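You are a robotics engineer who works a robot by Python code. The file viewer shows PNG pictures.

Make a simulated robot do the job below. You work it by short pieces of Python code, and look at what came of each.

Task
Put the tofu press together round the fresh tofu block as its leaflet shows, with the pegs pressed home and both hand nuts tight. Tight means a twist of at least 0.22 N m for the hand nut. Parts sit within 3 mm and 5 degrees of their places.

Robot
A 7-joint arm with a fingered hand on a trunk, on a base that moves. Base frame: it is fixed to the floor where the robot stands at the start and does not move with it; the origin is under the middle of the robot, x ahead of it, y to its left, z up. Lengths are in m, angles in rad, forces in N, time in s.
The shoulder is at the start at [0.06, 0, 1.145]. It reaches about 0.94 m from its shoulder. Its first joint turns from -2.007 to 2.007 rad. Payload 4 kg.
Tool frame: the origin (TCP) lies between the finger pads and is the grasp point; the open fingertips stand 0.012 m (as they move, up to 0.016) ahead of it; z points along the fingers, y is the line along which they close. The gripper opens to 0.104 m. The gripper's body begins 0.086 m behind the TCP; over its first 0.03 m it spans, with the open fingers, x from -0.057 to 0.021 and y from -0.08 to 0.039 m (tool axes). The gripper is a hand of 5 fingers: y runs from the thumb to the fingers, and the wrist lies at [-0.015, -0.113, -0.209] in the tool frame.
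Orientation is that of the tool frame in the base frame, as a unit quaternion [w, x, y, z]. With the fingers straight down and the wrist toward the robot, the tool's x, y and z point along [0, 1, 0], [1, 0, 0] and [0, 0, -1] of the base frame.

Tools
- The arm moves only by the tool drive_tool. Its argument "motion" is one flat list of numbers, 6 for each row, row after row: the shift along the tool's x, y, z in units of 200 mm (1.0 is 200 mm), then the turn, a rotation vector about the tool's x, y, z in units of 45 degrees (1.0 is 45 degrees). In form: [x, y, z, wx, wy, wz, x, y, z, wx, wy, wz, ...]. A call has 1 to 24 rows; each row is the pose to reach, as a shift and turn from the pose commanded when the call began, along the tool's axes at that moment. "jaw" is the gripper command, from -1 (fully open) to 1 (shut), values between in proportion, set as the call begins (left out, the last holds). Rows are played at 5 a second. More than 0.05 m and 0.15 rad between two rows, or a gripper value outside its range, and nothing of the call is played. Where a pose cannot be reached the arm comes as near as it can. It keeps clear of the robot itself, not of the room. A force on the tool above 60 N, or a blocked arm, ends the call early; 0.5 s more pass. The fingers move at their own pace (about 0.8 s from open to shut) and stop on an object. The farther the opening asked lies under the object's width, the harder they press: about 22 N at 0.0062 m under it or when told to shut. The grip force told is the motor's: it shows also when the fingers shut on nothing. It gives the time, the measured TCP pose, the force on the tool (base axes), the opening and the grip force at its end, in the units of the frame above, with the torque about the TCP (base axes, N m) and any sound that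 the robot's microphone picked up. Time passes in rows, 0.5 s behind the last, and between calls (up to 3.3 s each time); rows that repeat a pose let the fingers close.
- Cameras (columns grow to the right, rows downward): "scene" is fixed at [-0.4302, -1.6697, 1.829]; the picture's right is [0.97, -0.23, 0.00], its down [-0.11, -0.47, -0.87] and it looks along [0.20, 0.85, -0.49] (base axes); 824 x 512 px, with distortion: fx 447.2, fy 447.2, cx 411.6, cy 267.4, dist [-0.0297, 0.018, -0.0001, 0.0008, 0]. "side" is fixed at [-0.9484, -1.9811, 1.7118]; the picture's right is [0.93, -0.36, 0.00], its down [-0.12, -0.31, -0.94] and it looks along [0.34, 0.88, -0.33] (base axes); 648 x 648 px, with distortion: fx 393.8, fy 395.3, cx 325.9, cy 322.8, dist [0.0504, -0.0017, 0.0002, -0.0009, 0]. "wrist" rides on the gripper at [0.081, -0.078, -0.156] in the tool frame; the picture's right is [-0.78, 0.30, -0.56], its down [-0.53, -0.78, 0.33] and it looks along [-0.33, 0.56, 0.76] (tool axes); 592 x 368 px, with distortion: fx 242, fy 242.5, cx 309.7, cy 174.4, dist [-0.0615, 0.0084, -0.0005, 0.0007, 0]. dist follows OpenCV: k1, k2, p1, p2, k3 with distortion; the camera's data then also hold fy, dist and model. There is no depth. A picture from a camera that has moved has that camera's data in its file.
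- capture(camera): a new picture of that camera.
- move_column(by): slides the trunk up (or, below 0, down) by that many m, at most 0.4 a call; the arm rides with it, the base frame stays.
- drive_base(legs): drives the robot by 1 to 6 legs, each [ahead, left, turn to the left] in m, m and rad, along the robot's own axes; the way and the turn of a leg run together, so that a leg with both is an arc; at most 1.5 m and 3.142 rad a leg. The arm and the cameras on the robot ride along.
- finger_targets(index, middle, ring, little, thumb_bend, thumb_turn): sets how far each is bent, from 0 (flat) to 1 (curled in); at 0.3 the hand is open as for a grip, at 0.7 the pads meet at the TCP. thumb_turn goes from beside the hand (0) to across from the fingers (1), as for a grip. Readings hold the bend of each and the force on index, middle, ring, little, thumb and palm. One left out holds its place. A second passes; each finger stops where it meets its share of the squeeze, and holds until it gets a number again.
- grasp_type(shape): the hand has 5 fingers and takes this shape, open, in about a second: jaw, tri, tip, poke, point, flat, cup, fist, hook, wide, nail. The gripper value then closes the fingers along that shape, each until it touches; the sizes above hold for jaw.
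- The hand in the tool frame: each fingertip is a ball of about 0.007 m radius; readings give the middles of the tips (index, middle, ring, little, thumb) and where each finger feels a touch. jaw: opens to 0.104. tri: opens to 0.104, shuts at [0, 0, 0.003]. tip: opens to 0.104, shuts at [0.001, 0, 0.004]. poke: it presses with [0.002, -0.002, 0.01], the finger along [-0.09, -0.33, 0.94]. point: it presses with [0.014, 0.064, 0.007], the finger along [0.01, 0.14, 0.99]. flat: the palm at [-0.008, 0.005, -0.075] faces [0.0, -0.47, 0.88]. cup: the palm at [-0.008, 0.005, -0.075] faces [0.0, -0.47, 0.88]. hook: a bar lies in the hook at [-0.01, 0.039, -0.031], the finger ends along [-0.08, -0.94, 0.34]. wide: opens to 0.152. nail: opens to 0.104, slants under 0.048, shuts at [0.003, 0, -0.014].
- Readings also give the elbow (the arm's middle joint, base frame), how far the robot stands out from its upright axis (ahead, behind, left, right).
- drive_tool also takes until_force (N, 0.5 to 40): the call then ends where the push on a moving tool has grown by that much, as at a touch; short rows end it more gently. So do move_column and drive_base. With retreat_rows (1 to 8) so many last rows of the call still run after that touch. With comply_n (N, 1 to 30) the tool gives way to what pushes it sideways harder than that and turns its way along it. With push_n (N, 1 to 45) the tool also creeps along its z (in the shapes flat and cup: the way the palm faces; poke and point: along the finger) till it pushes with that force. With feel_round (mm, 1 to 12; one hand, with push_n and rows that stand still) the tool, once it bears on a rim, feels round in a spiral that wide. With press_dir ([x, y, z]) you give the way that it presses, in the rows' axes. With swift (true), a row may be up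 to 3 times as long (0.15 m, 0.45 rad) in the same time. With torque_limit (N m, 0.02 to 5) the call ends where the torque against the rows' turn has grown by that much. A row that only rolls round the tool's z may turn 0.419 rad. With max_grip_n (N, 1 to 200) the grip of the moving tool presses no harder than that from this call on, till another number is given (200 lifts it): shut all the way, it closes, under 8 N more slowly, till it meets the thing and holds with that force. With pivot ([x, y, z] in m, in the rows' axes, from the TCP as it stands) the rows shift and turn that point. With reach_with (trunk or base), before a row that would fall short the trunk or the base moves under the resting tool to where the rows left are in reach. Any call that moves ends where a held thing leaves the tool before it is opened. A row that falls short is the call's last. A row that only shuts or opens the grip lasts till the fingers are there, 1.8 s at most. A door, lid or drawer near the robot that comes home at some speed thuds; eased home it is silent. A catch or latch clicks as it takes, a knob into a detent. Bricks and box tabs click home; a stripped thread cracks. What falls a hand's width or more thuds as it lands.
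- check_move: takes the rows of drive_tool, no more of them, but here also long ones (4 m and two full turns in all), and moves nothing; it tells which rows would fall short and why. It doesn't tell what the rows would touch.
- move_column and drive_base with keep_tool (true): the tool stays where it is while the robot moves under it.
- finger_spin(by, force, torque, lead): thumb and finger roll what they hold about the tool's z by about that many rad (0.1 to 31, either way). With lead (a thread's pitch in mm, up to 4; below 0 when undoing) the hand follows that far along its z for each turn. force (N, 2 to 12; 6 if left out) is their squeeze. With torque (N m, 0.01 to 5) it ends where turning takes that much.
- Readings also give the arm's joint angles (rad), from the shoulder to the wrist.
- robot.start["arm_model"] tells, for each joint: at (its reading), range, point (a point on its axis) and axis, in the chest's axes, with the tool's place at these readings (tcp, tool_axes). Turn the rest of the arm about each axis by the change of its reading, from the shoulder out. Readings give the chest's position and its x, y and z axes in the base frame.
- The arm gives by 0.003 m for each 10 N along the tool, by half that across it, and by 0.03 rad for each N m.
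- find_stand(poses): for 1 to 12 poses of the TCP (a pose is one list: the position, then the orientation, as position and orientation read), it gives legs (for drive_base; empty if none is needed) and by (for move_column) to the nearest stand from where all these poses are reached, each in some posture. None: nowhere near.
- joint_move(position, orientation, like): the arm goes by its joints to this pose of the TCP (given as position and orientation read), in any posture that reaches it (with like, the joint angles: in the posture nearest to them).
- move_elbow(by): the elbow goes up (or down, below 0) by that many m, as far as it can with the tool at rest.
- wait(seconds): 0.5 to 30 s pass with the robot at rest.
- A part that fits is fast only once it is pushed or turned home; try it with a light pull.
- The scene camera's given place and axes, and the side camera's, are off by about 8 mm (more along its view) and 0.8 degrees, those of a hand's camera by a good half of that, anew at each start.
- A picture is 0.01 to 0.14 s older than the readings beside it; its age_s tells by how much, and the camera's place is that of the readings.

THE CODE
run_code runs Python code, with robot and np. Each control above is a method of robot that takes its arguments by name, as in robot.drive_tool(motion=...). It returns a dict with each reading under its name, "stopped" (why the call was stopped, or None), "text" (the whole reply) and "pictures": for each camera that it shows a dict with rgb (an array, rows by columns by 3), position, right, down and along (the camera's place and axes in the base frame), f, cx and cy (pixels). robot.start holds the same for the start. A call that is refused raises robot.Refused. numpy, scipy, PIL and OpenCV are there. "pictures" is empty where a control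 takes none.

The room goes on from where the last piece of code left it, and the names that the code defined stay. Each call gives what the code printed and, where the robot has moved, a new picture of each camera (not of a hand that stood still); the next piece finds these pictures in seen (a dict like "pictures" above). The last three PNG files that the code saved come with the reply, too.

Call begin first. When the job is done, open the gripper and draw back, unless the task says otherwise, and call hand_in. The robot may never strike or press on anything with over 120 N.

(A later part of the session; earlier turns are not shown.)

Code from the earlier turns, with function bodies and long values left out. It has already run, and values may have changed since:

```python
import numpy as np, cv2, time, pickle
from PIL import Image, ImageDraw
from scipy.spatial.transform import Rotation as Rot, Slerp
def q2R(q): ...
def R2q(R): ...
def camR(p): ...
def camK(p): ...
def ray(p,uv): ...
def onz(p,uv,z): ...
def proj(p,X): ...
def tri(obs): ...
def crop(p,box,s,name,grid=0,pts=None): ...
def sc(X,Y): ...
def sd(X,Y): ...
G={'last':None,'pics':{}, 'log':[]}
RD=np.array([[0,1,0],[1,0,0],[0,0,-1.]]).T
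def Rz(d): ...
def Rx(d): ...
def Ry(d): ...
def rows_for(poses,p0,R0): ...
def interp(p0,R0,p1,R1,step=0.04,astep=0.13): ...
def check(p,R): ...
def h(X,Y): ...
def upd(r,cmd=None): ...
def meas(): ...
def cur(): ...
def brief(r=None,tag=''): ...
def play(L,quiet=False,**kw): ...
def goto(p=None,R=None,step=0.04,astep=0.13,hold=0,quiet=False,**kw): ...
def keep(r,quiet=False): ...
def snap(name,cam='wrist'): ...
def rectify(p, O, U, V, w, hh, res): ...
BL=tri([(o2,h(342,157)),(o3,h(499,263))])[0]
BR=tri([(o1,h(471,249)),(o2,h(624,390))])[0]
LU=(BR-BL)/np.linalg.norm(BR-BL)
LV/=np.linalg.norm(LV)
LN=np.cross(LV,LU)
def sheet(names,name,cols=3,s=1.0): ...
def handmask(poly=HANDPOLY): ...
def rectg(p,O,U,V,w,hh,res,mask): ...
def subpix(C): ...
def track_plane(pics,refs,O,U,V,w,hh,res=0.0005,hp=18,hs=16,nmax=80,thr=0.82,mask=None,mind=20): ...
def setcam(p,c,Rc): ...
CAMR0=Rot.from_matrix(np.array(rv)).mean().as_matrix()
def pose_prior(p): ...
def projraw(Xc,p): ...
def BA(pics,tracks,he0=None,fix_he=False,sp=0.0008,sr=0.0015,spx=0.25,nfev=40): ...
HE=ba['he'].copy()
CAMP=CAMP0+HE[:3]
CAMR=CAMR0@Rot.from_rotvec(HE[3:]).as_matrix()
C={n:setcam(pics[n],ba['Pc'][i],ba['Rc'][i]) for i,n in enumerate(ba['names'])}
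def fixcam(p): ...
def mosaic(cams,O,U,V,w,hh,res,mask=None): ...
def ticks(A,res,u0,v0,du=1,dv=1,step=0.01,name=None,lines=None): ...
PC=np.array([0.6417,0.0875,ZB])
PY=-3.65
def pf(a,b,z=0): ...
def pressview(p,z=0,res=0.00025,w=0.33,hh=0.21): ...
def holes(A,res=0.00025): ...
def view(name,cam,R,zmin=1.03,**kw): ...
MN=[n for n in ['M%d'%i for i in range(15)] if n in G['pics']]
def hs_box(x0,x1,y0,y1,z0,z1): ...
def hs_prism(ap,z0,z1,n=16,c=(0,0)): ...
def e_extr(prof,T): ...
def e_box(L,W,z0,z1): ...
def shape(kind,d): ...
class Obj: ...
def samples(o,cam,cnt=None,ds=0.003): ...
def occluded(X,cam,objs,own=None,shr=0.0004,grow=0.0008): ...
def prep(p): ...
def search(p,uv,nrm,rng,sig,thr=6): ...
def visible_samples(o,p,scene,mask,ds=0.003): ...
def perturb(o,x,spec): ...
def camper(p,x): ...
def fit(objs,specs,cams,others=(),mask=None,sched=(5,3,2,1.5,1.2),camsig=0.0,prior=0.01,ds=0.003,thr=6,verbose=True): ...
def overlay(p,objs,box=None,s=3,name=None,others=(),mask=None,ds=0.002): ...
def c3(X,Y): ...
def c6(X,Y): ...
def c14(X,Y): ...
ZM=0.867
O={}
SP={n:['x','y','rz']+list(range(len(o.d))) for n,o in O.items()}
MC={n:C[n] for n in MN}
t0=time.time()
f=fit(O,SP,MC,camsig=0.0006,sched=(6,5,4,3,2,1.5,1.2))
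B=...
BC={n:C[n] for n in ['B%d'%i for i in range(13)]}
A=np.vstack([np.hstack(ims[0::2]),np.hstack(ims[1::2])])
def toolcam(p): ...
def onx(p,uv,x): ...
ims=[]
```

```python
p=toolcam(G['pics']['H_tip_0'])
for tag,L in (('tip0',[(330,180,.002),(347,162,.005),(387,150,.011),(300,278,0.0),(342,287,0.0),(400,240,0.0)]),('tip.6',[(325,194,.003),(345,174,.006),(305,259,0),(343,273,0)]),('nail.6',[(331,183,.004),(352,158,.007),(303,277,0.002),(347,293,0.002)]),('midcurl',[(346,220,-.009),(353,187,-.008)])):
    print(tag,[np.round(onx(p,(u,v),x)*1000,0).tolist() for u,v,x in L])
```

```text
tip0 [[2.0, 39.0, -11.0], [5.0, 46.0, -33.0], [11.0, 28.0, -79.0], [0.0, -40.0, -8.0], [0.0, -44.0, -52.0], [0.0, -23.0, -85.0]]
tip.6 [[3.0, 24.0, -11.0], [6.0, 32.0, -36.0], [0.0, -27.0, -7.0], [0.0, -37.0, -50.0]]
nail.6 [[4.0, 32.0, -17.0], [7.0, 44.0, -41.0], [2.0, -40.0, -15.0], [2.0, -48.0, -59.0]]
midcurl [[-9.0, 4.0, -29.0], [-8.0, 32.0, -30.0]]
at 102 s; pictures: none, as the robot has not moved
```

```python
lib7=r'''
def hand_caps(shape,op):
    h=op/2*1000; Cc=[]
    def finger(x0,x1,dz=0):
        if shape=='nail': P=[(x0,h+7,-14),(x0+2,h+21,-17),((x0+x1)/2,min(h+33,52),-41),(x1,28,-79)]
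        else: P=[(x0,h+7,4+dz),(x0+1,h+13,-11+dz),((x0+x1)/2,min(h+21,h*0.7+29),-34+dz),(x1,28,-79)]
        Cc.extend([(P[0],P[1],7.5),(P[1],P[2],9),(P[2],P[3],10.5)])
    def curled(x,dz=0):
        P=[(x,-4,-47+dz),(x,4,-29+dz),(x,32,-30+dz),(x,28,-79)]; Cc.extend([(P[i],P[i+1],9.5) for i in range(3)])
    if shape in('tip','nail'): finger(0,12); curled(-9); curled(-27,-3); curled(-43,-12)
    elif shape=='tri': finger(9,12); finger(-9,-9); curled(-27,-3); curled(-43,-12)
    else: finger(6,12); finger(-11,-9); finger(-28,-28,-4); finger(-43,-46,-18)
    if shape=='nail': T=[(1,-h-7,-15),(2,-h-30,-15),(2,-min(h+38,53),-59),(0,-23,-85)]
    else: T=[(0,-h-8,3),(0,-h-15,-8),(0,-max(32+h*0.46,h+3),-51),(0,-23,-85)]
    Cc.extend([(T[0],T[1],8),(T[1],T[2],10),(T[2],T[3],14)])
    for x in(10,-17,-44): Cc.append(((x,25,-80),(x*0.6-7,-25,-118),14.5))
    Cc.append(((-17,-35,-125),(-15,-113,-209),42)); Cc.append(((84,-72,-158),(20,-85,-175),26))
    P=[];Rr=[]
    for a,b,r in Cc:
        n=max(2,int(np.linalg.norm(np.array(b)-a)/4)); P.append(np.linspace(a,b,n)); Rr+=[r]*n
    return np.vstack(P)/1000,np.array(Rr)/1000
def sdist(X,o):
    Xl=(X-o.p)@o.R; best=np.full(len(X),9.)
    for N,d in shape(o.kind,o.d)[3]:
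        s=Xl@N.T-d
        if len(d)==6: e=np.c_[s[:,0:2].max(1),s[:,2:4].max(1),s[:,4:6].max(1)]
        else: e=np.c_[s[:,:-2].max(1),s[:,-2:].max(1)]
        best=np.minimum(best,np.linalg.norm(np.maximum(e,0),axis=1)+np.minimum(e.max(1),0))
    return best
def clear(p,R,shp,op,W,skip=(),n=4):
    P,r=hand_caps(shp,op); X=P@R.T+p; out=[]
    for k,o in W.items():
        if k in skip or o.kind=='washer': continue
        d=sdist(X,o)-r; i=d.argmin(); out.append((round(float(d[i])*1000,1),k,np.round(P[i]*1000).astype(int).tolist()))
    return sorted(out)[:n]
BODY=np.array([[372,165],[378,140],[392,130],[420,138],[470,170],[560,245],[592,240],[592,368],[465,368],[430,320],[405,282],[400,215],[385,205]],np.int32)
def automask(p,shp=None,op=None,dark=True,pad=2):
    shp=shp or G['last']['shape']; op=p['opening'] if op is None else op
    P,r=hand_caps(shp,op); tc=setcam(p,CAMP,CAMR); Xc=(P-CAMP)@CAMR; k=(Xc[:,2]>0.06)&(P[:,2]>-0.1)
    uv=proj(tc,P[k]); near=np.zeros((368,592),np.uint8); core=near.copy()
    for (u,v),z,rr in zip(uv,Xc[k,2],r[k]):
        cv2.circle(near,(int(round(u)),int(round(v))),int(242*(rr+0.006)/z),1,-1); cv2.circle(core,(int(round(u)),int(round(v))),int(242*(rr-0.001)/z),1,-1)
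    im=cv2.GaussianBlur(p['rgb'],(0,0),0.7).astype(float); Rr,Gg,Bb=im[...,0],im[...,1],im[...,2]
    wood=(Rr-Bb>0.22*Rr+4)|(im.min(2)>205); mat=(Bb-Rr>0.22*Bb)&(Bb>Gg*1.1)&(Bb>90)
    hand=((near>0)&~wood&~mat) if dark else core>0
    hand=cv2.morphologyEx(hand.astype(np.uint8),cv2.MORPH_OPEN,np.ones((3,3),np.uint8)); hand=cv2.morphologyEx(hand,cv2.MORPH_CLOSE,np.ones((5,5),np.uint8))
    cv2.fillPoly(hand,[BODY],1); hand=cv2.dilate(hand,cv2.getStructuringElement(cv2.MORPH_ELLIPSE,(2*pad+1,2*pad+1)))
    return ((1-hand)*255).astype(np.uint8)
def look(name,**kw):
    p=fixcam(snap(name)); p['shape']=G['last']['shape']; p['mask']=automask(p,**kw); C[name]=p; return p
def locate(name,objs,others=(),sched=(3,2,1.5,1.2),camsig=0.001,setcmd=True,verbose=True):
    cams={name:C[name]}; P0=C[name]['P'].copy()
    f=fit({k:o.copy() for k,o in objs.items()},{},cams,others=others,sched=sched,camsig=camsig,verbose=False)
    p=C[name]=cams[name]
    if verbose:
        s='' if G['cmd'] is None else 'true-cmd %s %s'%(np.round((p['P']-G['cmd'][0])*1000,1),np.round(Rot.from_matrix(p['R']@G['cmd'][1].T).as_rotvec()*1000,1))
        print(name,'loc',np.round(p['P']*1000,1),'vs reading',np.round((p['P']-P0)*1000,1),'n',len(f['e']),'med %.2f'%np.median(np.abs(f['e'])),s)
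    if setcmd: G['cmd']=(p['P'].copy(),p['R'].copy())
    return p
def Rtool(yaw,roll=0,pitch=0):
    # yaw: direction of the tool's y; roll>0 leans the hand's body to tool +x; pitch>0 leans the body to tool +y
    return Rz(yaw)@RD@Ry(-roll)@Rx(pitch)
def travel(p,R,z=1.07,**kw):
    p0,R0=cur()
    if p0[2]<z-0.002: goto([p0[0],p0[1],z],R0,quiet=True,step=0.025)
    r=goto([p[0],p[1],max(z,p[2])],R,quiet=True,**kw)
    if r['stopped']: return r
    return goto(p,R,quiet=True,step=0.025,hold=1)
def jawv(op): return float(np.clip(1-op/0.052,-1,1))
def save_state():
    pickle.dump(dict(W={k:(o.kind,o.d,o.p,o.R) for k,o in W.items()},HE=HE,CAMR0=CAMR0),open('state.pkl','wb'))
'''
open('lib7.py','w').write(lib7); exec(lib7)
print(Rtool(0,10,0)@[0,0,-1],Rtool(0,0,10)@[0,0,-1])
B['base'].d[2]=0.023
for k in('postL','postR'): B[k].d=np.array([0.0237,0.0948,0.0078,0.1295])
PC=B['base'].p.copy(); PY=B['base'].yaw; PA=Rz(PY)@[1,0,0]; PB=Rz(PY)@[0,1,0]
W=dict(O); W.update(B)
X_={'leaflet':Obj('box',[0.42,0.30,0.004],(BL+BR)/2-LV*0.15-LN*0.004,R=np.c_[LU,-LV,LN]),'mat':Obj('box',[0.46,0.48,0.003],(0.66,-0.54,ZM-0.003),-2)}
for i,(x,y) in enumerate(((0.7783,-0.4222),(0.843,-0.4245),(0.7694,-0.6712),(0.8344,-0.6736))): X_['rack%d'%i]=Obj('box',[0.06,0.03,0.014],(x,y,ZM),-92)
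def ALL(): return {**W,**X_}
def slat_grasp(n,yaw,roll,hc=0.010):
    o=W[n]; R=Rtool(yaw,roll); return o.p+[0,0,hc]-R@[0,0,0.0036],R
for n,yaw,roll in (('s4',W['s4'].yaw,10),('s3',W['s3'].yaw,0),('s2',W['s2'].yaw,0),('s2',W['s2'].yaw,10),('s1',W['s1'].yaw,0),('s1',W['s1'].yaw,-20),('s1',W['s1'].yaw,-30)):
    p,R=slat_grasp(n,yaw,roll); print(n,roll,clear(p,R,'tip',0.064,ALL(),skip=(n,'mat')))
for b,roll in((-0.0435,10),(-0.0435,0),(0.0435,-20),(0.0145,-20)):
    R=Rtool(PY,roll); print(b,roll,clear(pf(0,b,0.008)-R@[0,0,0.0036],R,'tip',0.064,ALL()))
keep(robot.grasp_type(shape='tip'),True)
r=upd(robot.drive_base(legs=[[0.0,0.0+0.18,0]])) if False else None
goto([0.55,-0.45,1.08],RD,quiet=True)
r=upd(robot.drive_base(legs=[[0.0,0.18,0]])); brief(r); print(r['robot x, y, heading'])
p,R=slat_grasp('s4',W['s4'].yaw,10)
goto(jaw=jawv(0.068),hold=2,quiet=True)
travel(p+[0,0,0.04],R); brief()
look('g1'); locate('g1',O)
overlay(C['g1'],O.values(),(150,60,450,330),4,'a.png',mask=C['g1']['mask'])
```

```text
[0.     0.1736 0.9848] [0.1736 0.     0.9848]
s4 10 [(53.5, 'n1', [6, 51, -34]), (55.3, 'n2', [-43, 32, -42]), (94.1, 'stand', [6, 51, -34]), (97.6, 'p4', [-43, 30, -56])]
s3 0 [(2.9, 'tofu', [-43, 4, -41]), (19.7, 'lid', [0, -47, -8]), (23.9, 'stand', [2, 46, -16]), (34.1, 'p1', [6, 51, -34])]
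s2 0 [(-19.6, 'p1', [-43, 21, -83]), (12.9, 'stand', [0, 39, 4]), (20.8, 'p2', [-44, 25, -80]), (23.2, 'bar', [0, -47, -8])]
s2 10 [(-16.7, 'p1', [-44, 25, -80]), (12.8, 'stand', [0, 39, 4]), (20.1, 'p2', [-44, 25, -80]), (21.2, 'bar', [0, -47, -8])]
s1 0 [(-3.7, 'wl1', [6, 51, -34]), (-0.5, 'rack0', [0, 41, -1]), (16.5, 'bar', [1, 45, -11]), (28.5, 'lid', [-43, 4, -41])]
s1 -20 [(0.4, 'rack0', [0, 39, 4]), (8.6, 'wl1', [6, 51, -34]), (10.8, 'lid', [-43, 1, -47]), (13.9, 'bar', [1, 45, -11])]
s1 -30 [(0.3, 'rack0', [0, 39, 4]), (0.5, 'lid', [-43, -4, -59]), (9.3, 'wl1', [0, 39, 4]), (12.7, 'bar', [1, 45, -11])]
-0.0435 10 [(0.1, 'base', [0, 39, 4]), (15.2, 'postR', [-43, 4, -41]), (58.7, 'postL', [84, -72, -158]), (130.7, 'leaflet', [1, 45, -11])]
-0.0435 0 [(0.1, 'base', [0, 39, 4]), (6.8, 'postR', [-43, 4, -41]), (81.1, 'postL', [84, -72, -158]), (130.6, 'leaflet', [1, 45, -11])]
0.0435 -20 [(0.1, 'base', [0, 39, 4]), (54.3, 'postR', [-17, -35, -125]), (60.7, 'postL', [0, -40, 3]), (136.0, 'leaflet', [1, 45, -11])]
0.0145 -20 [(0.1, 'base', [0, 39, 4]), (29.8, 'postR', [-17, -35, -125]), (87.8, 'postL', [0, 39, 4]), (134.0, 'leaflet', [1, 45, -11])]
 t 107.1 p [0.5509, -0.264, 1.079] F [-0.4, 0.0, 0.0] T [0.0, 0.0, 0.02] op 0.102 gf 0.0 ff [0.0, 0.1, 0.0, 0.1, 0.0, 0.1] | 
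[0.0406, -0.2975, 0.0]
 t 114.9 p [0.482, -0.7046, 0.9217] F [-0.4, 0.1, -0.4] T [0.02, -0.01, 0.0] op 0.0706 gf 0.0 ff [0.0, 0.1, 0.1, 0.1, 0.0, 0.0] | 
g1 loc [ 483.2 -705.   922.4] vs reading [0.7 0.3 0.9] n 1242 med 0.18 true-cmd [ 0.1 -1.9  1.4] [ 2.2  1.8 -1.6]
at 115 s; pictures: scene, wrist, side, a.png
```

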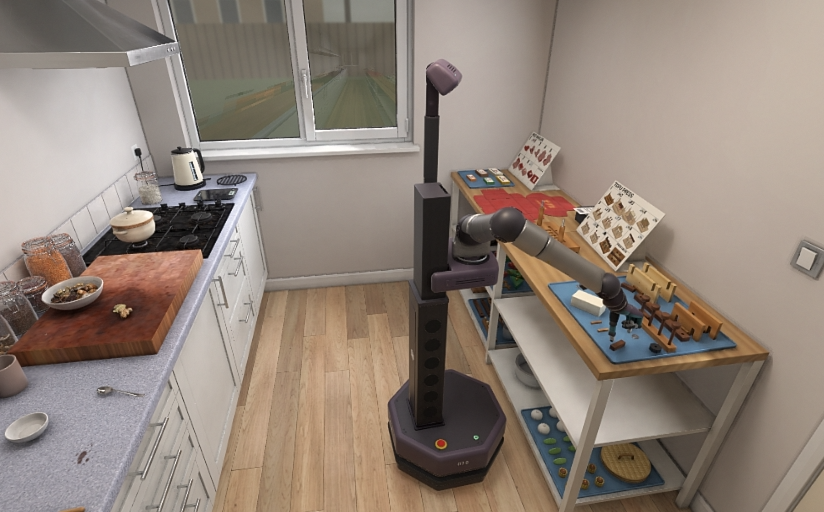

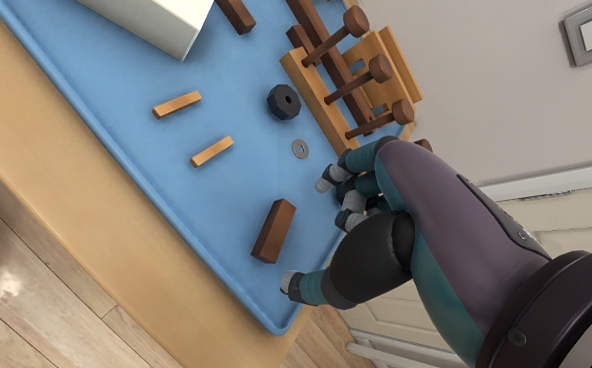

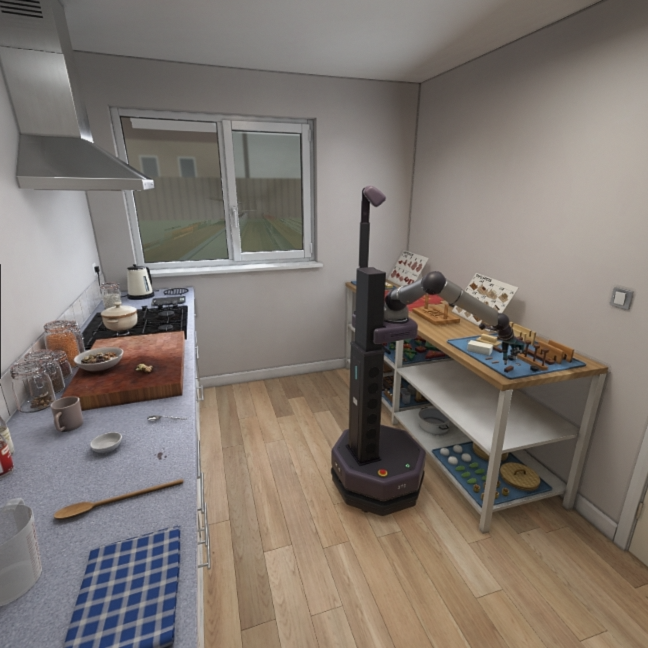

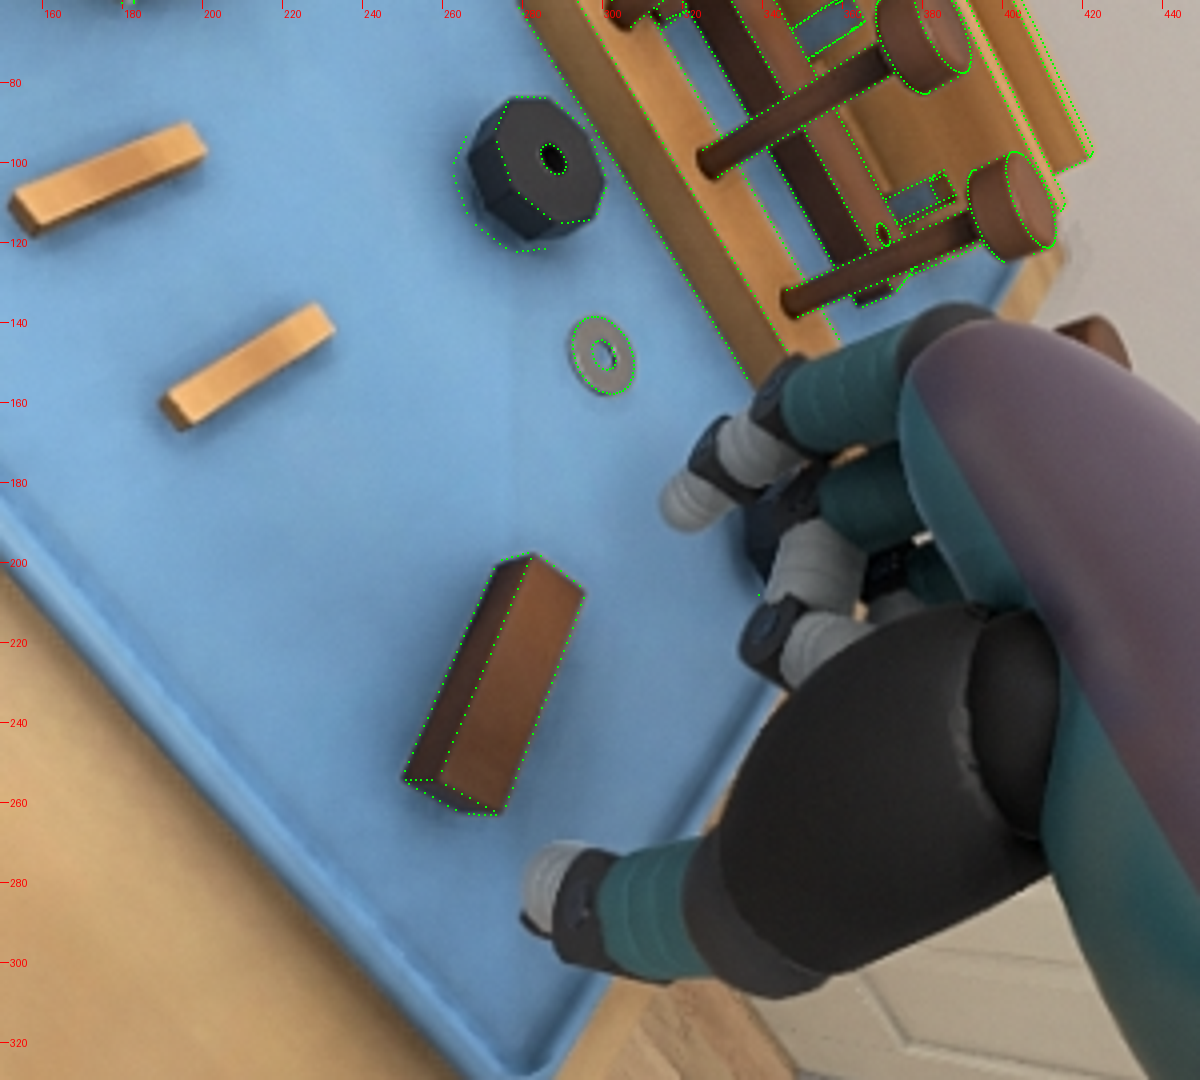

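```python
for n in('s1','s2','s3','s4'): W[n].d=np.array([0.0556,0.0177,0.0152]); W[n].p[2]=ZM
print(G['last']['elbow'])
p,R=slat_grasp('s4',W['s4'].yaw,10)
goto(p+[0,0,0.012],R,step=0.015,quiet=True)
goto(p,R,step=0.005,hold=1,until_force=4)
look('g2'); locate('g2',O)
goto(p,R,hold=1,quiet=True)
r=goto(jaw=1,max_grip_n=8,hold=6); print(r['fingertips'])
goto(p+[0,0,0.04],R,step=0.01,hold=1)
look('g3'); locate('g3',{k:o for k,o in O.items() if k!='s4'})
def inhand(name,o,spec=('x','y','z','rx','ry','rz'),others=(),prior=0.002,sched=(4,3,2,1.5,1.2)):
    fit({'held':o},{'held':list(spec)},{name:C[name]},others=others,sched=sched,prior=prior,ds=0.0015)
    p=C[name]; T=(p['R'].T@(o.p-p['P']),p['R'].T@o.R); return T
def heldobj(o,T,P,R): return Obj(o.kind,o.d,P+R@T[0],R=R@T[1])
T0=(R.T@(W['s4'].p-p),R.T@W['s4'].R)
held=heldobj(W['s4'],T0,C['g3']['P'],C['g3']['R']); print(held)
T=inhand('g3',held); print(T0[0]*1000,T[0]*1000,Rot.from_matrix(T[1]@T0[1].T).as_rotvec(degrees=True))
overlay(C['g3'],[held],(240,150,380,310),6,'a.png',mask=C['g3']['mask'],ds=0.001)
```

```text
[0.0863, -0.6048, 1.3043]
 t 117.3 p [0.4824, -0.7015, 0.8797] F [-0.4, 0.5, 0.0] T [0.0, 0.01, -0.01] op 0.0706 gf 0.0 ff [0.0, 0.2, 0.1, 0.0, 0.1, 0.0] | 
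g2 loc [ 482.8 -703.   880.2] vs reading [ 0.7 -0.4  0.3] n 1036 med 0.21 true-cmd [-0.3  0.1 -0.3] [ 1.6  2.3 -2.4]
 t 120.5 p [0.4825, -0.7013, 0.8798] F [0.2, 0.3, -1.0] T [0.01, 0.06, 0.01] op 0.0504 gf 8.3 ff [8.0, 0.0, 0.0, 0.0, 7.9, 0.0] | mean force: [0.08, 0.04, 0.14] ; touch: [[-0.0004, 0.0253, 0.0041], -, -, -, [0.0002, -0.0304, 0.0025]]
[[-0.0001, 0.0307, 0.004], [-0.0088, -0.0027, -0.0577], [-0.0241, -0.0059, -0.0662], [-0.0372, -0.0062, -0.0706], [-0.0002, -0.0348, 0.0028]]
 t 122.0 p [0.4824, -0.703, 0.9199] F [0.6, 0.1, 0.6] T [-0.04, 0.0, 0.01] op 0.0504 gf 8.2 ff [7.9, 0.0, 0.1, 0.0, 8.0, 0.0] | touch: [[0.0, 0.026, 0.0038], -, -, -, [-0.0004, -0.0297, 0.0025]]
g3 loc [ 482.4 -703.5  920.9] vs reading [-0.   0.1  0.8] n 1163 med 0.17 true-cmd [-0.6 -0.4  0.3] [-0.1 -5.6  7.4]
box d=[55.6 17.7 15.2] p=[ 482.7 -704.1  907.3] yaw=18.10 tilt=0.32
held box d=[55.6 17.7 15.2] p=[ 481.8 -705.9  906.7] yaw=18.19 tilt=0.24 n 111 med 0.07 sd [0.74 0.49 0.83 1.91 1.51 1.16]
[ 1.7365  0.     13.4481] [ 0.4118 -1.4695 14.3743] [ 0.0599  0.0342 -0.095 ]
at 122 s; pictures: scene, wrist, side, a.png
```

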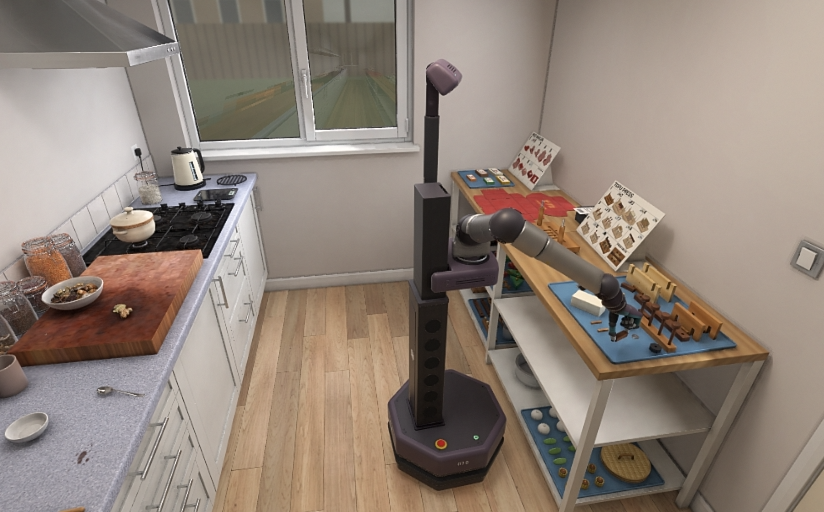

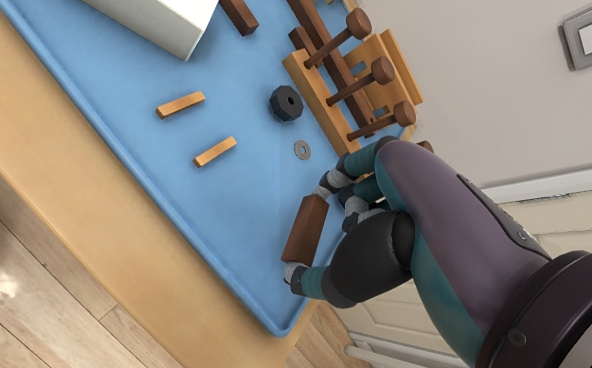

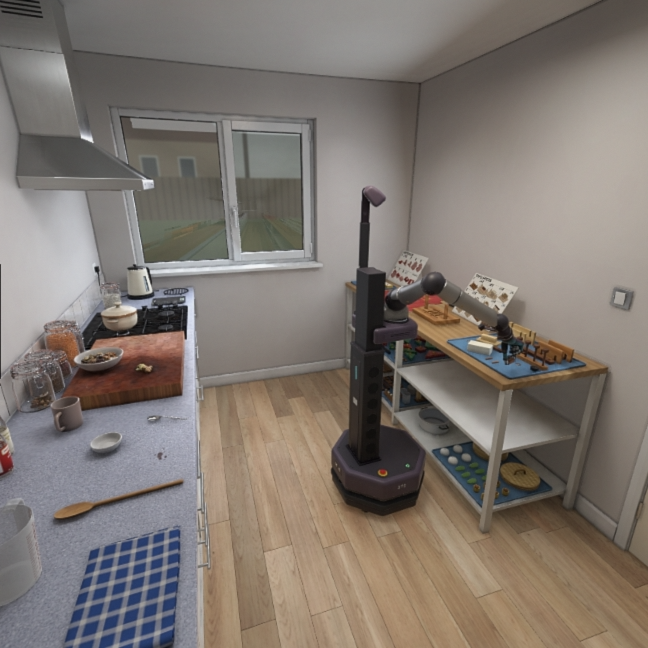

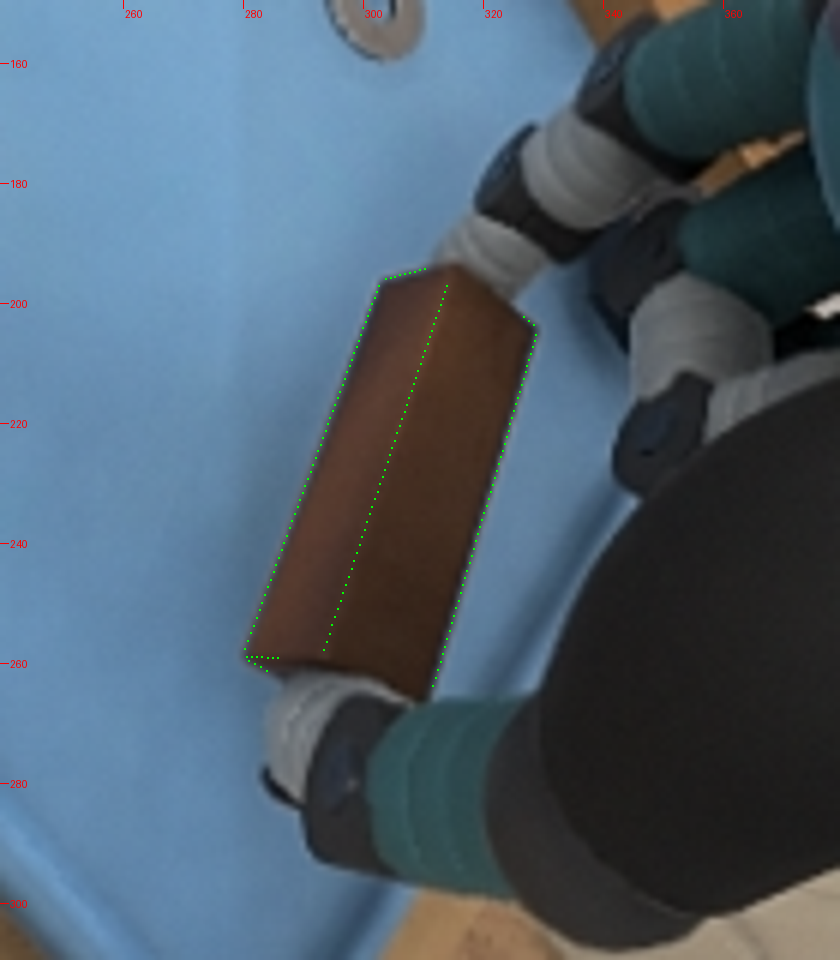

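```python
held=heldobj(W['s4'],T0,C['g3']['P'],C['g3']['R'])
T=inhand('g3',held,spec=('x','y','rz')); print(T[0]*1000,Rot.from_matrix(T[1]@T0[1].T).as_rotvec(degrees=True))
def tool_for(T,pos,Ro):
    R=Ro@T[1].T; return np.array(pos)-R@T[0],R
del O['s4']; S4=W.pop('s4')
tp,tR=tool_for(T,pf(0,-0.0435,0.012),Rz(PY))
print(tp,check(tp,tR)[:60],clear(tp-[0,0,0.016],tR,'tip',0.066,ALL()))
travel(tp,tR); brief(); print(G['last']['elbow'])
def place_look(name,o,T,static,spec=('x','y','rz'),**kw):
    p=look(name,**kw); held=heldobj(o,T,p['P'],p['R'])
    p=locate(name,static,others=[held]); held=heldobj(o,T,p['P'],p['R'])
    if spec: T2=inhand(name,held,spec=spec,others=list(static.values()),sched=(2,1.5,1.2))
    else: T2=T
    print('  dT',np.round((T2[0]-T[0])*1000,2),np.round(Rot.from_matrix(T2[1]@T[1].T).as_rotvec(degrees=True),2),'held in press frame',inpf(held))
    return held,T2
def inpf(o):
    d=o.p-PC; return np.round(np.array([d@PA,d@PB,d[2]])*1000,2), np.round(Rot.from_matrix(Rz(PY).T@o.R).as_euler('xyz',degrees=True),2)
held,T2=place_look('h1',S4,T,B)
overlay(C['h1'],[held]+list(B.values()),(140,80,420,330),4,'a.png',mask=C['h1']['mask'],ds=0.002)
```

```text
held box d=[55.6 17.7 15.2] p=[ 481.3 -705.5  907.3] yaw=18.20 tilt=0.32 n 111 med 0.15 sd [0.3  0.15 0.75]
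[ 0.7976 -1.8464 13.6054] [-0.0172  0.0005 -0.0968]
[0.6407 0.0456 0.917 ] every row is in reach
fingertips at the last pose, as now be [(-1.9, 'base', [0, 40, 4]), (16.2, 'postR', [-43, 4, -41]), (56.0, 'postL', [84, -72, -158]), (127.4, 'leaflet', [1, 46, -11])]
 t 131.2 p [0.642, 0.0488, 0.9137] F [-1.1, -1.0, -0.7] T [0.03, 0.02, 0.01] op 0.05 gf 8.4 ff [7.7, 0.0, 0.1, 0.2, 7.7, 0.1] | touch: [[0.0006, 0.0261, 0.0033], -, -, -, [-0.0004, -0.0302, 0.0032]]
[0.3474, -0.1387, 1.3337]
h1 loc [642.1  46.9 912.8] vs reading [ 0.1 -0.2 -0.3] n 617 med 0.10 true-cmd [ 1.3  1.3 -4.1] [ 0.6  1.6 -0.3]
held box d=[55.6 17.7 15.2] p=[639.8  45.9 899.3] yaw=-3.85 tilt=0.10 n 75 med 0.09 sd [0.53 0.18 1.06]
  dT [ 0.42 -0.3  -0.07] [0.04 0.   0.21] held in press frame (array([  0.91, -41.66,   7.86]), array([ 0.03,  0.09, -0.23]))
at 131 s; pictures: scene, wrist, side, a.png
```

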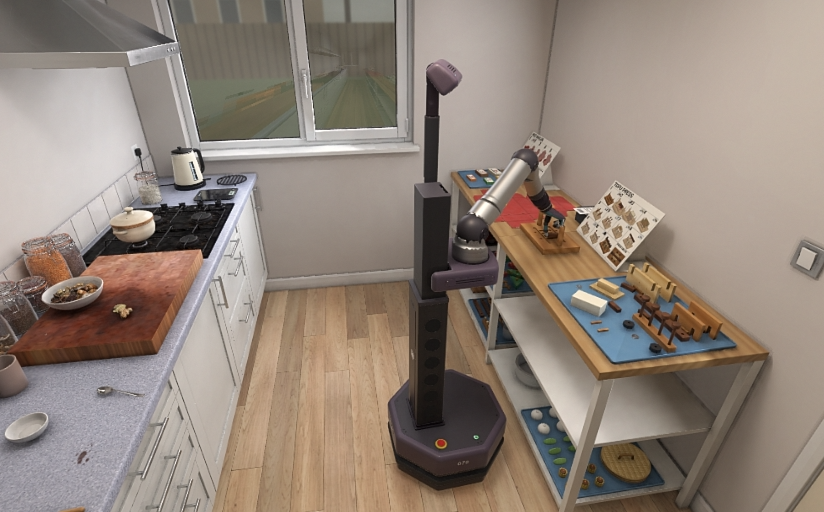

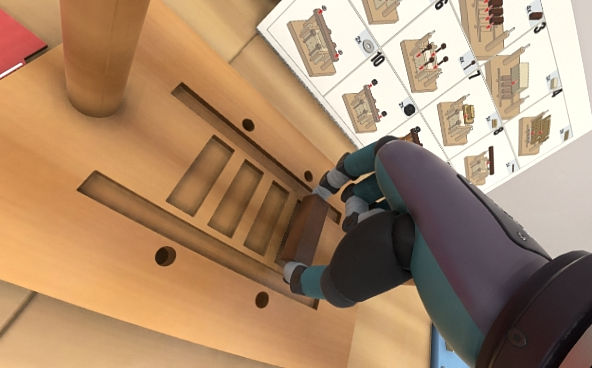

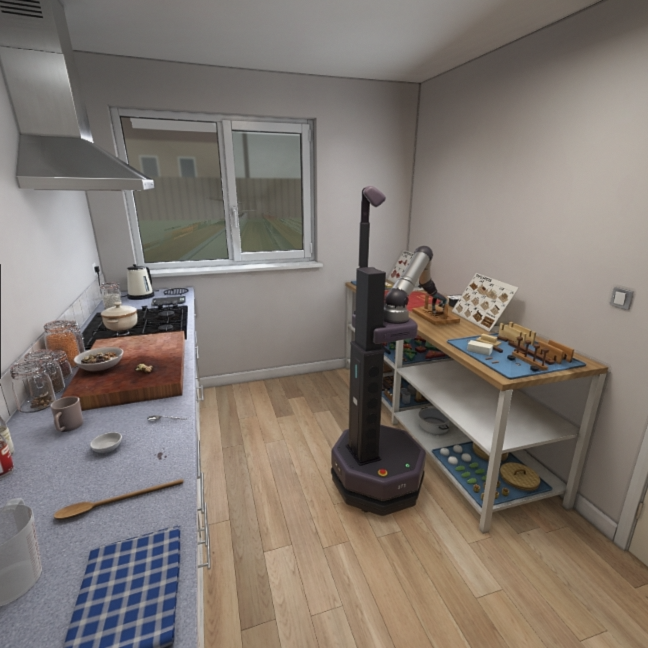

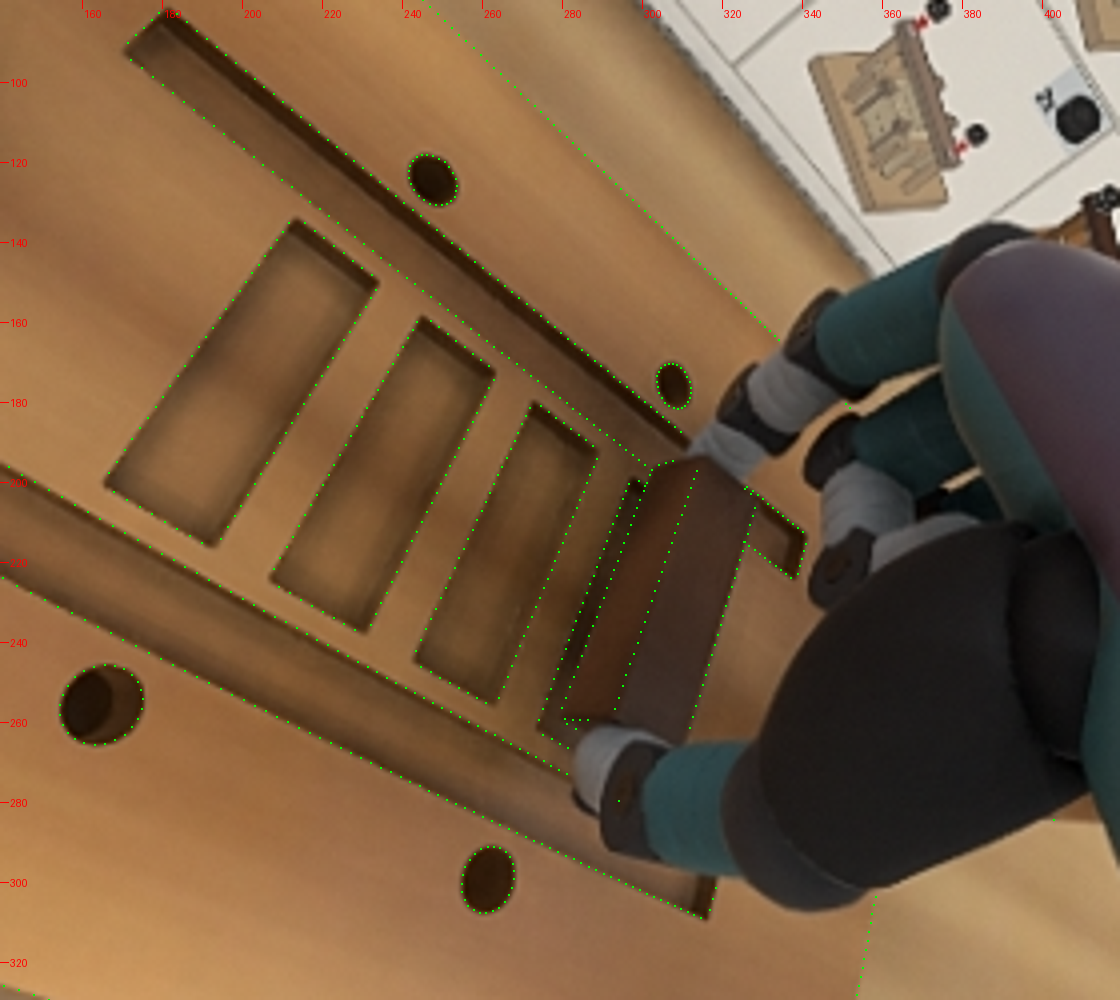

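```python
T=((T[0]*2+T2[0])/3,T[1])
tp,tR=tool_for(T,pf(0,-0.0435,0.003),Rz(PY))
goto(tp,tR,step=0.004,hold=2)
held,T2=place_look('h2',S4,T,B,spec=None)
goto(tp,tR,step=0.004,hold=2)
held,T2=place_look('h3',S4,T,B,spec=None)
```

```text
t 132.2 p [0.6432, 0.0458, 0.9085] F [0.1, 0.2, -0.2] T [-0.01, -0.01, -0.02] op 0.0496 gf 7.8 ff [7.9, 0.0, 0.1, 0.1, 7.8, 0.0] | mean force: [0.14, 0.36, -0.65] ; touch: [[-0.0001, 0.0256, 0.004], -, -, -, [-0.0004, -0.0312, 0.0029]]
h2 loc [641.8  44.5 907.7] vs reading [-0.5  0.3 -0.5] n 611 med 0.11 true-cmd [ 1.  -1.  -0.3] [0.1 2.1 0.9]
  dT [0. 0. 0.] [0. 0. 0.] held in press frame (array([  0.99, -44.41,   2.68]), array([-0.  ,  0.12,  0.05]))
 t 132.9 p [0.6424, 0.0463, 0.9086] F [0.6, -0.2, -0.4] T [0.0, 0.0, 0.01] op 0.0497 gf 7.8 ff [7.9, 0.0, 0.0, 0.0, 7.9, 0.0] | mean force: [-0.13, 0.11, -0.28] ; touch: [[0.0001, 0.0261, 0.0039], -, -, -, [0.0003, -0.0305, 0.0033]]
h3 loc [641.5  45.1 907.7] vs reading [-0.1 -0.6 -0.7] n 618 med 0.10 true-cmd [ 0.6 -0.4 -0.3] [1.2 1.4 0.7]
  dT [0. 0. 0.] [0. 0. 0.] held in press frame (array([  0.62, -43.83,   2.73]), array([0.06, 0.08, 0.04]))
at 133 s; pictures: scene, wrist, side
```

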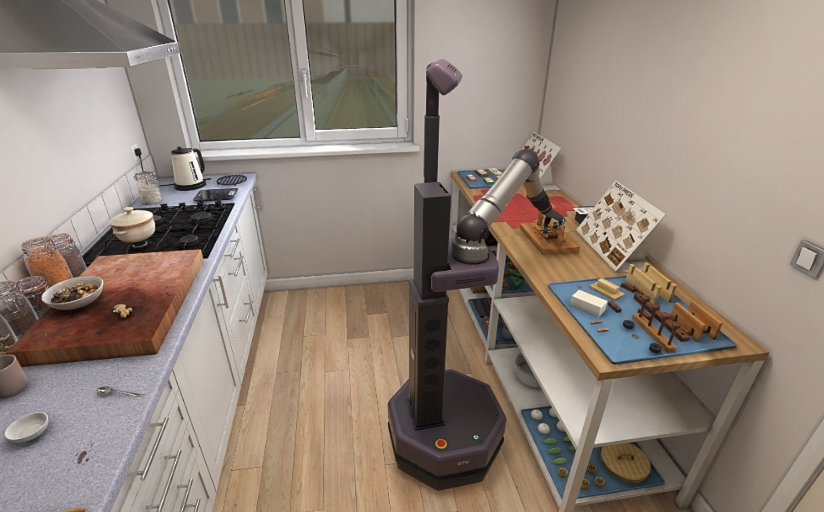

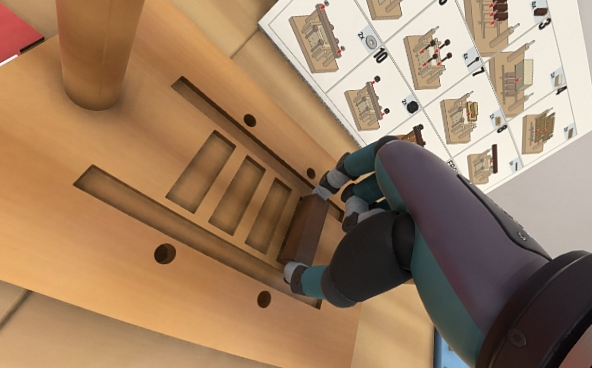

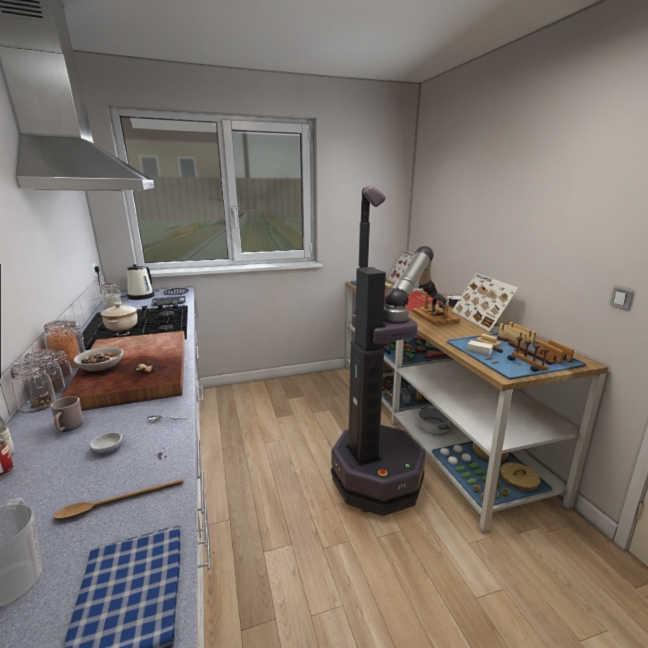

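```python
G['k']=0
def servo(o,T,pos,Ro,static,tol=0.0003,rtol=0.3,n=6,ztol=0.0008,verbose=True,**kw):
    tp,tR=tool_for(T,pos,Ro)
    for i in range(n+1):
        G['k']+=1; nm='v%d'%G['k']; p=look(nm,**kw)
        p=locate(nm,static,others=[heldobj(o,T,p['P'],p['R'])] if o is not None else [],verbose=False)
        e=p['P']+p['R']@T[0]-np.array(pos); er=Rot.from_matrix(p['R']@tR.T).as_rotvec(degrees=True)
        ok=np.abs(e[:2]).max()<tol and abs(e[2])<ztol and np.abs(er).max()<rtol
        if verbose and (ok or i==n or i==0): print('  servo',i,nm,'err mm',np.round(e*1000,2),'deg',np.round(er,2),'F',G['last']['ft_force'])
        if ok or i==n: break
        r=goto(tp,tR,step=0.004,hold=2,quiet=True)
        if r['stopped']: break
    G['vn']=nm; return ok
def down(d,f=3,step=0.001,hold=1,lat=(0,0)):
    p0,R0=cur(); return goto(p0+[lat[0],lat[1],-d],R0,step=step,hold=hold,until_force=f)
servo(S4,T,pf(0,-0.0435,0.002),Rz(PY),B)
down(0.0065,f=2.5)
held,T2=place_look('h4',S4,T,B)
overlay(C['h4'],[held]+list(B.values()),(240,160,380,310),6,'a.png',mask=C['h4']['mask'],ds=0.002)
```

```text
servo 0 v1 err mm [ 0.6  -0.37  0.73] deg [0.07 0.08 0.04] F [0.6, -0.2, -0.4]
  servo 6 v7 err mm [ 0.07  0.21 -0.12] deg [ 0.21  0.27 -0.37] F [0.2, -0.5, 0.2]
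 t 139.3 p [0.6398, 0.0452, 0.9013] F [0.3, -0.4, 1.1] T [-0.02, -0.04, 0.03] op 0.0494 gf 7.9 ff [9.5, 0.0, 0.1, 0.1, 7.9, 0.0] | touch: [[0.0, 0.0263, 0.0046], -, -, -, [-0.0005, -0.0291, 0.0025]] ; stopped in row 8: the force on the tool changed by as much as was asked; the commanded pose now lies on the row's line, as far along as the tool got
h4 loc [640.3  45.  901.7] vs reading [-0.3  0.4  0.3] n 603 med 0.10 
held box d=[55.6 17.7 15.2] p=[637.8  43.9 888.2] yaw=-4.26 tilt=0.29 n 77 med 0.13 sd [0.53 0.18 1.05]
  dT [ 0.16 -0.41 -0.03] [0.04 0.   0.26] held in press frame (array([ -1.01, -43.79,  -3.24]), array([ 0.22,  0.19, -0.64]))
at 139 s; pictures: scene, wrist, side, a.png
```

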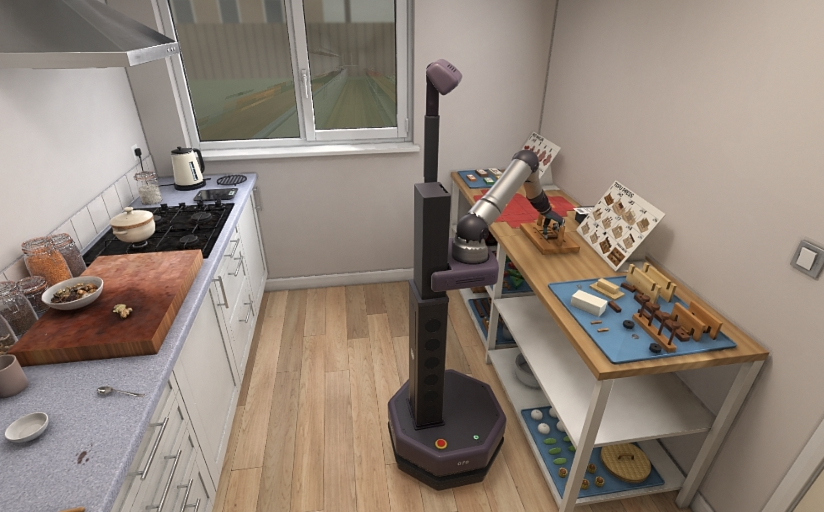

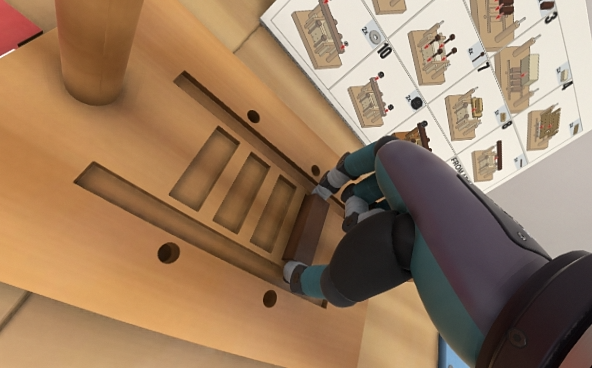

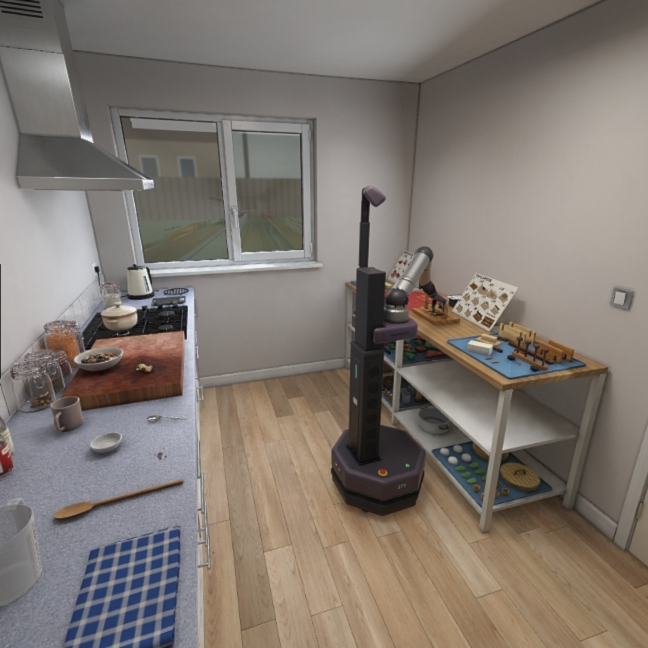

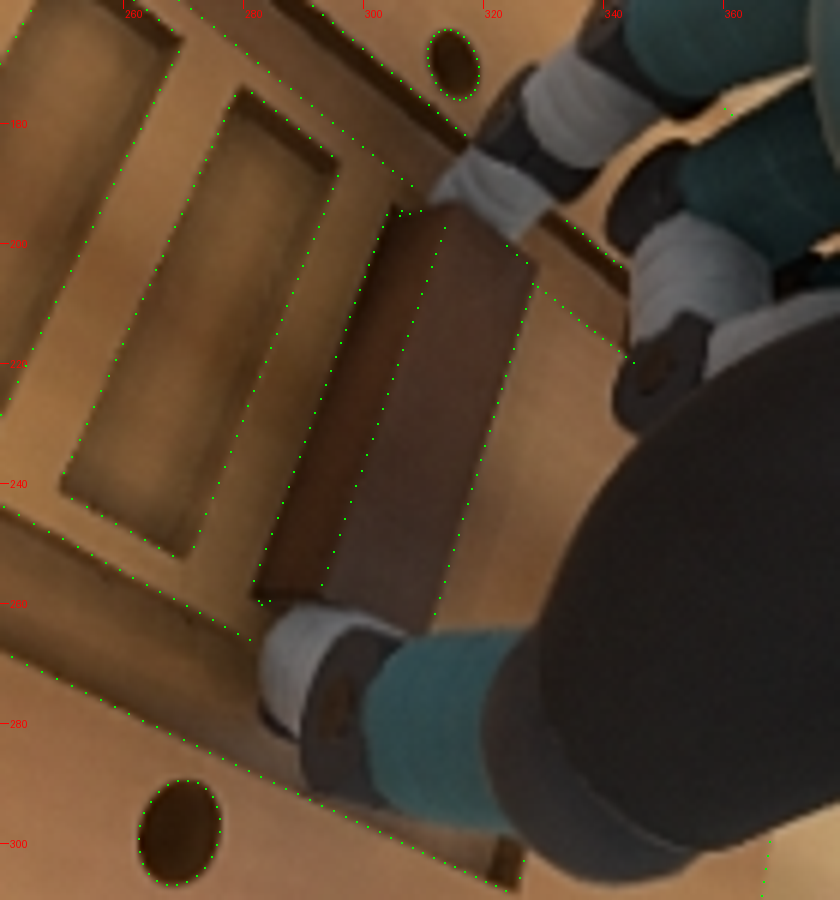

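```python
def up(d,step=0.01,**kw):
    p0,R0=cur(); return goto(p0+[0,0,d],R0,step=step,quiet=True,**kw)
goto(jaw=jawv(0.066),hold=4)
up(0.04,hold=2); look('c1')
S4=Obj('box',S4.d,pf(0,-0.0435,-0.005),PY)
locate('c1',B,others=[S4])
p0,R0=cur(); goto(p0+[0.02,-0.05,0.09],Rtool(PY,0),hold=2,quiet=True); look('c2'); locate('c2',B,others=[S4])
fit({'s':S4},{'s':['x','y','z','rx','ry','rz']},{k:C[k] for k in('c1','c2')},others=B.values(),sched=(3,2,1.5,1.2),ds=0.0015); print(inpf(S4))
overlay(C['c1'],[S4]+list(B.values()),(200,160,380,310),5,'a.png',mask=C['c1']['mask'],ds=0.002)
```

```text
t 141.1 p [0.6395, 0.0453, 0.9011] F [0.1, 0.4, -0.3] T [-0.05, 0.03, 0.02] op 0.0677 gf 0.0 ff [0.1, 0.1, 0.1, 0.0, 0.2, 0.1] | mean force: [0.39, 0.18, 0.35]
c1 loc [639.8  45.3 941.1] vs reading [-0.3 -0.2 -0.1] n 734 med 0.10 true-cmd [-0.4  0.4 -0.7] [ 0.5  2.2 -1.5]
c2 loc [ 661.1   -6.  1032.7] vs reading [ 0.4 -0.3  0.4] n 828 med 0.15 true-cmd [ 1.3 -1.3  1.6] [-3.9 -1.9  0.3]
s box d=[55.6 17.7 15.2] p=[638.6  44.1 885.6] yaw=-3.60 tilt=1.02 n 199 med 0.12 sd [0.34 0.44 0.41 2.36 1.87 0.99]
(array([ -0.15, -43.53,  -5.83]), array([1.01, 0.13, 0.01]))
at 144 s; pictures: scene, wrist, side, a.png
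```

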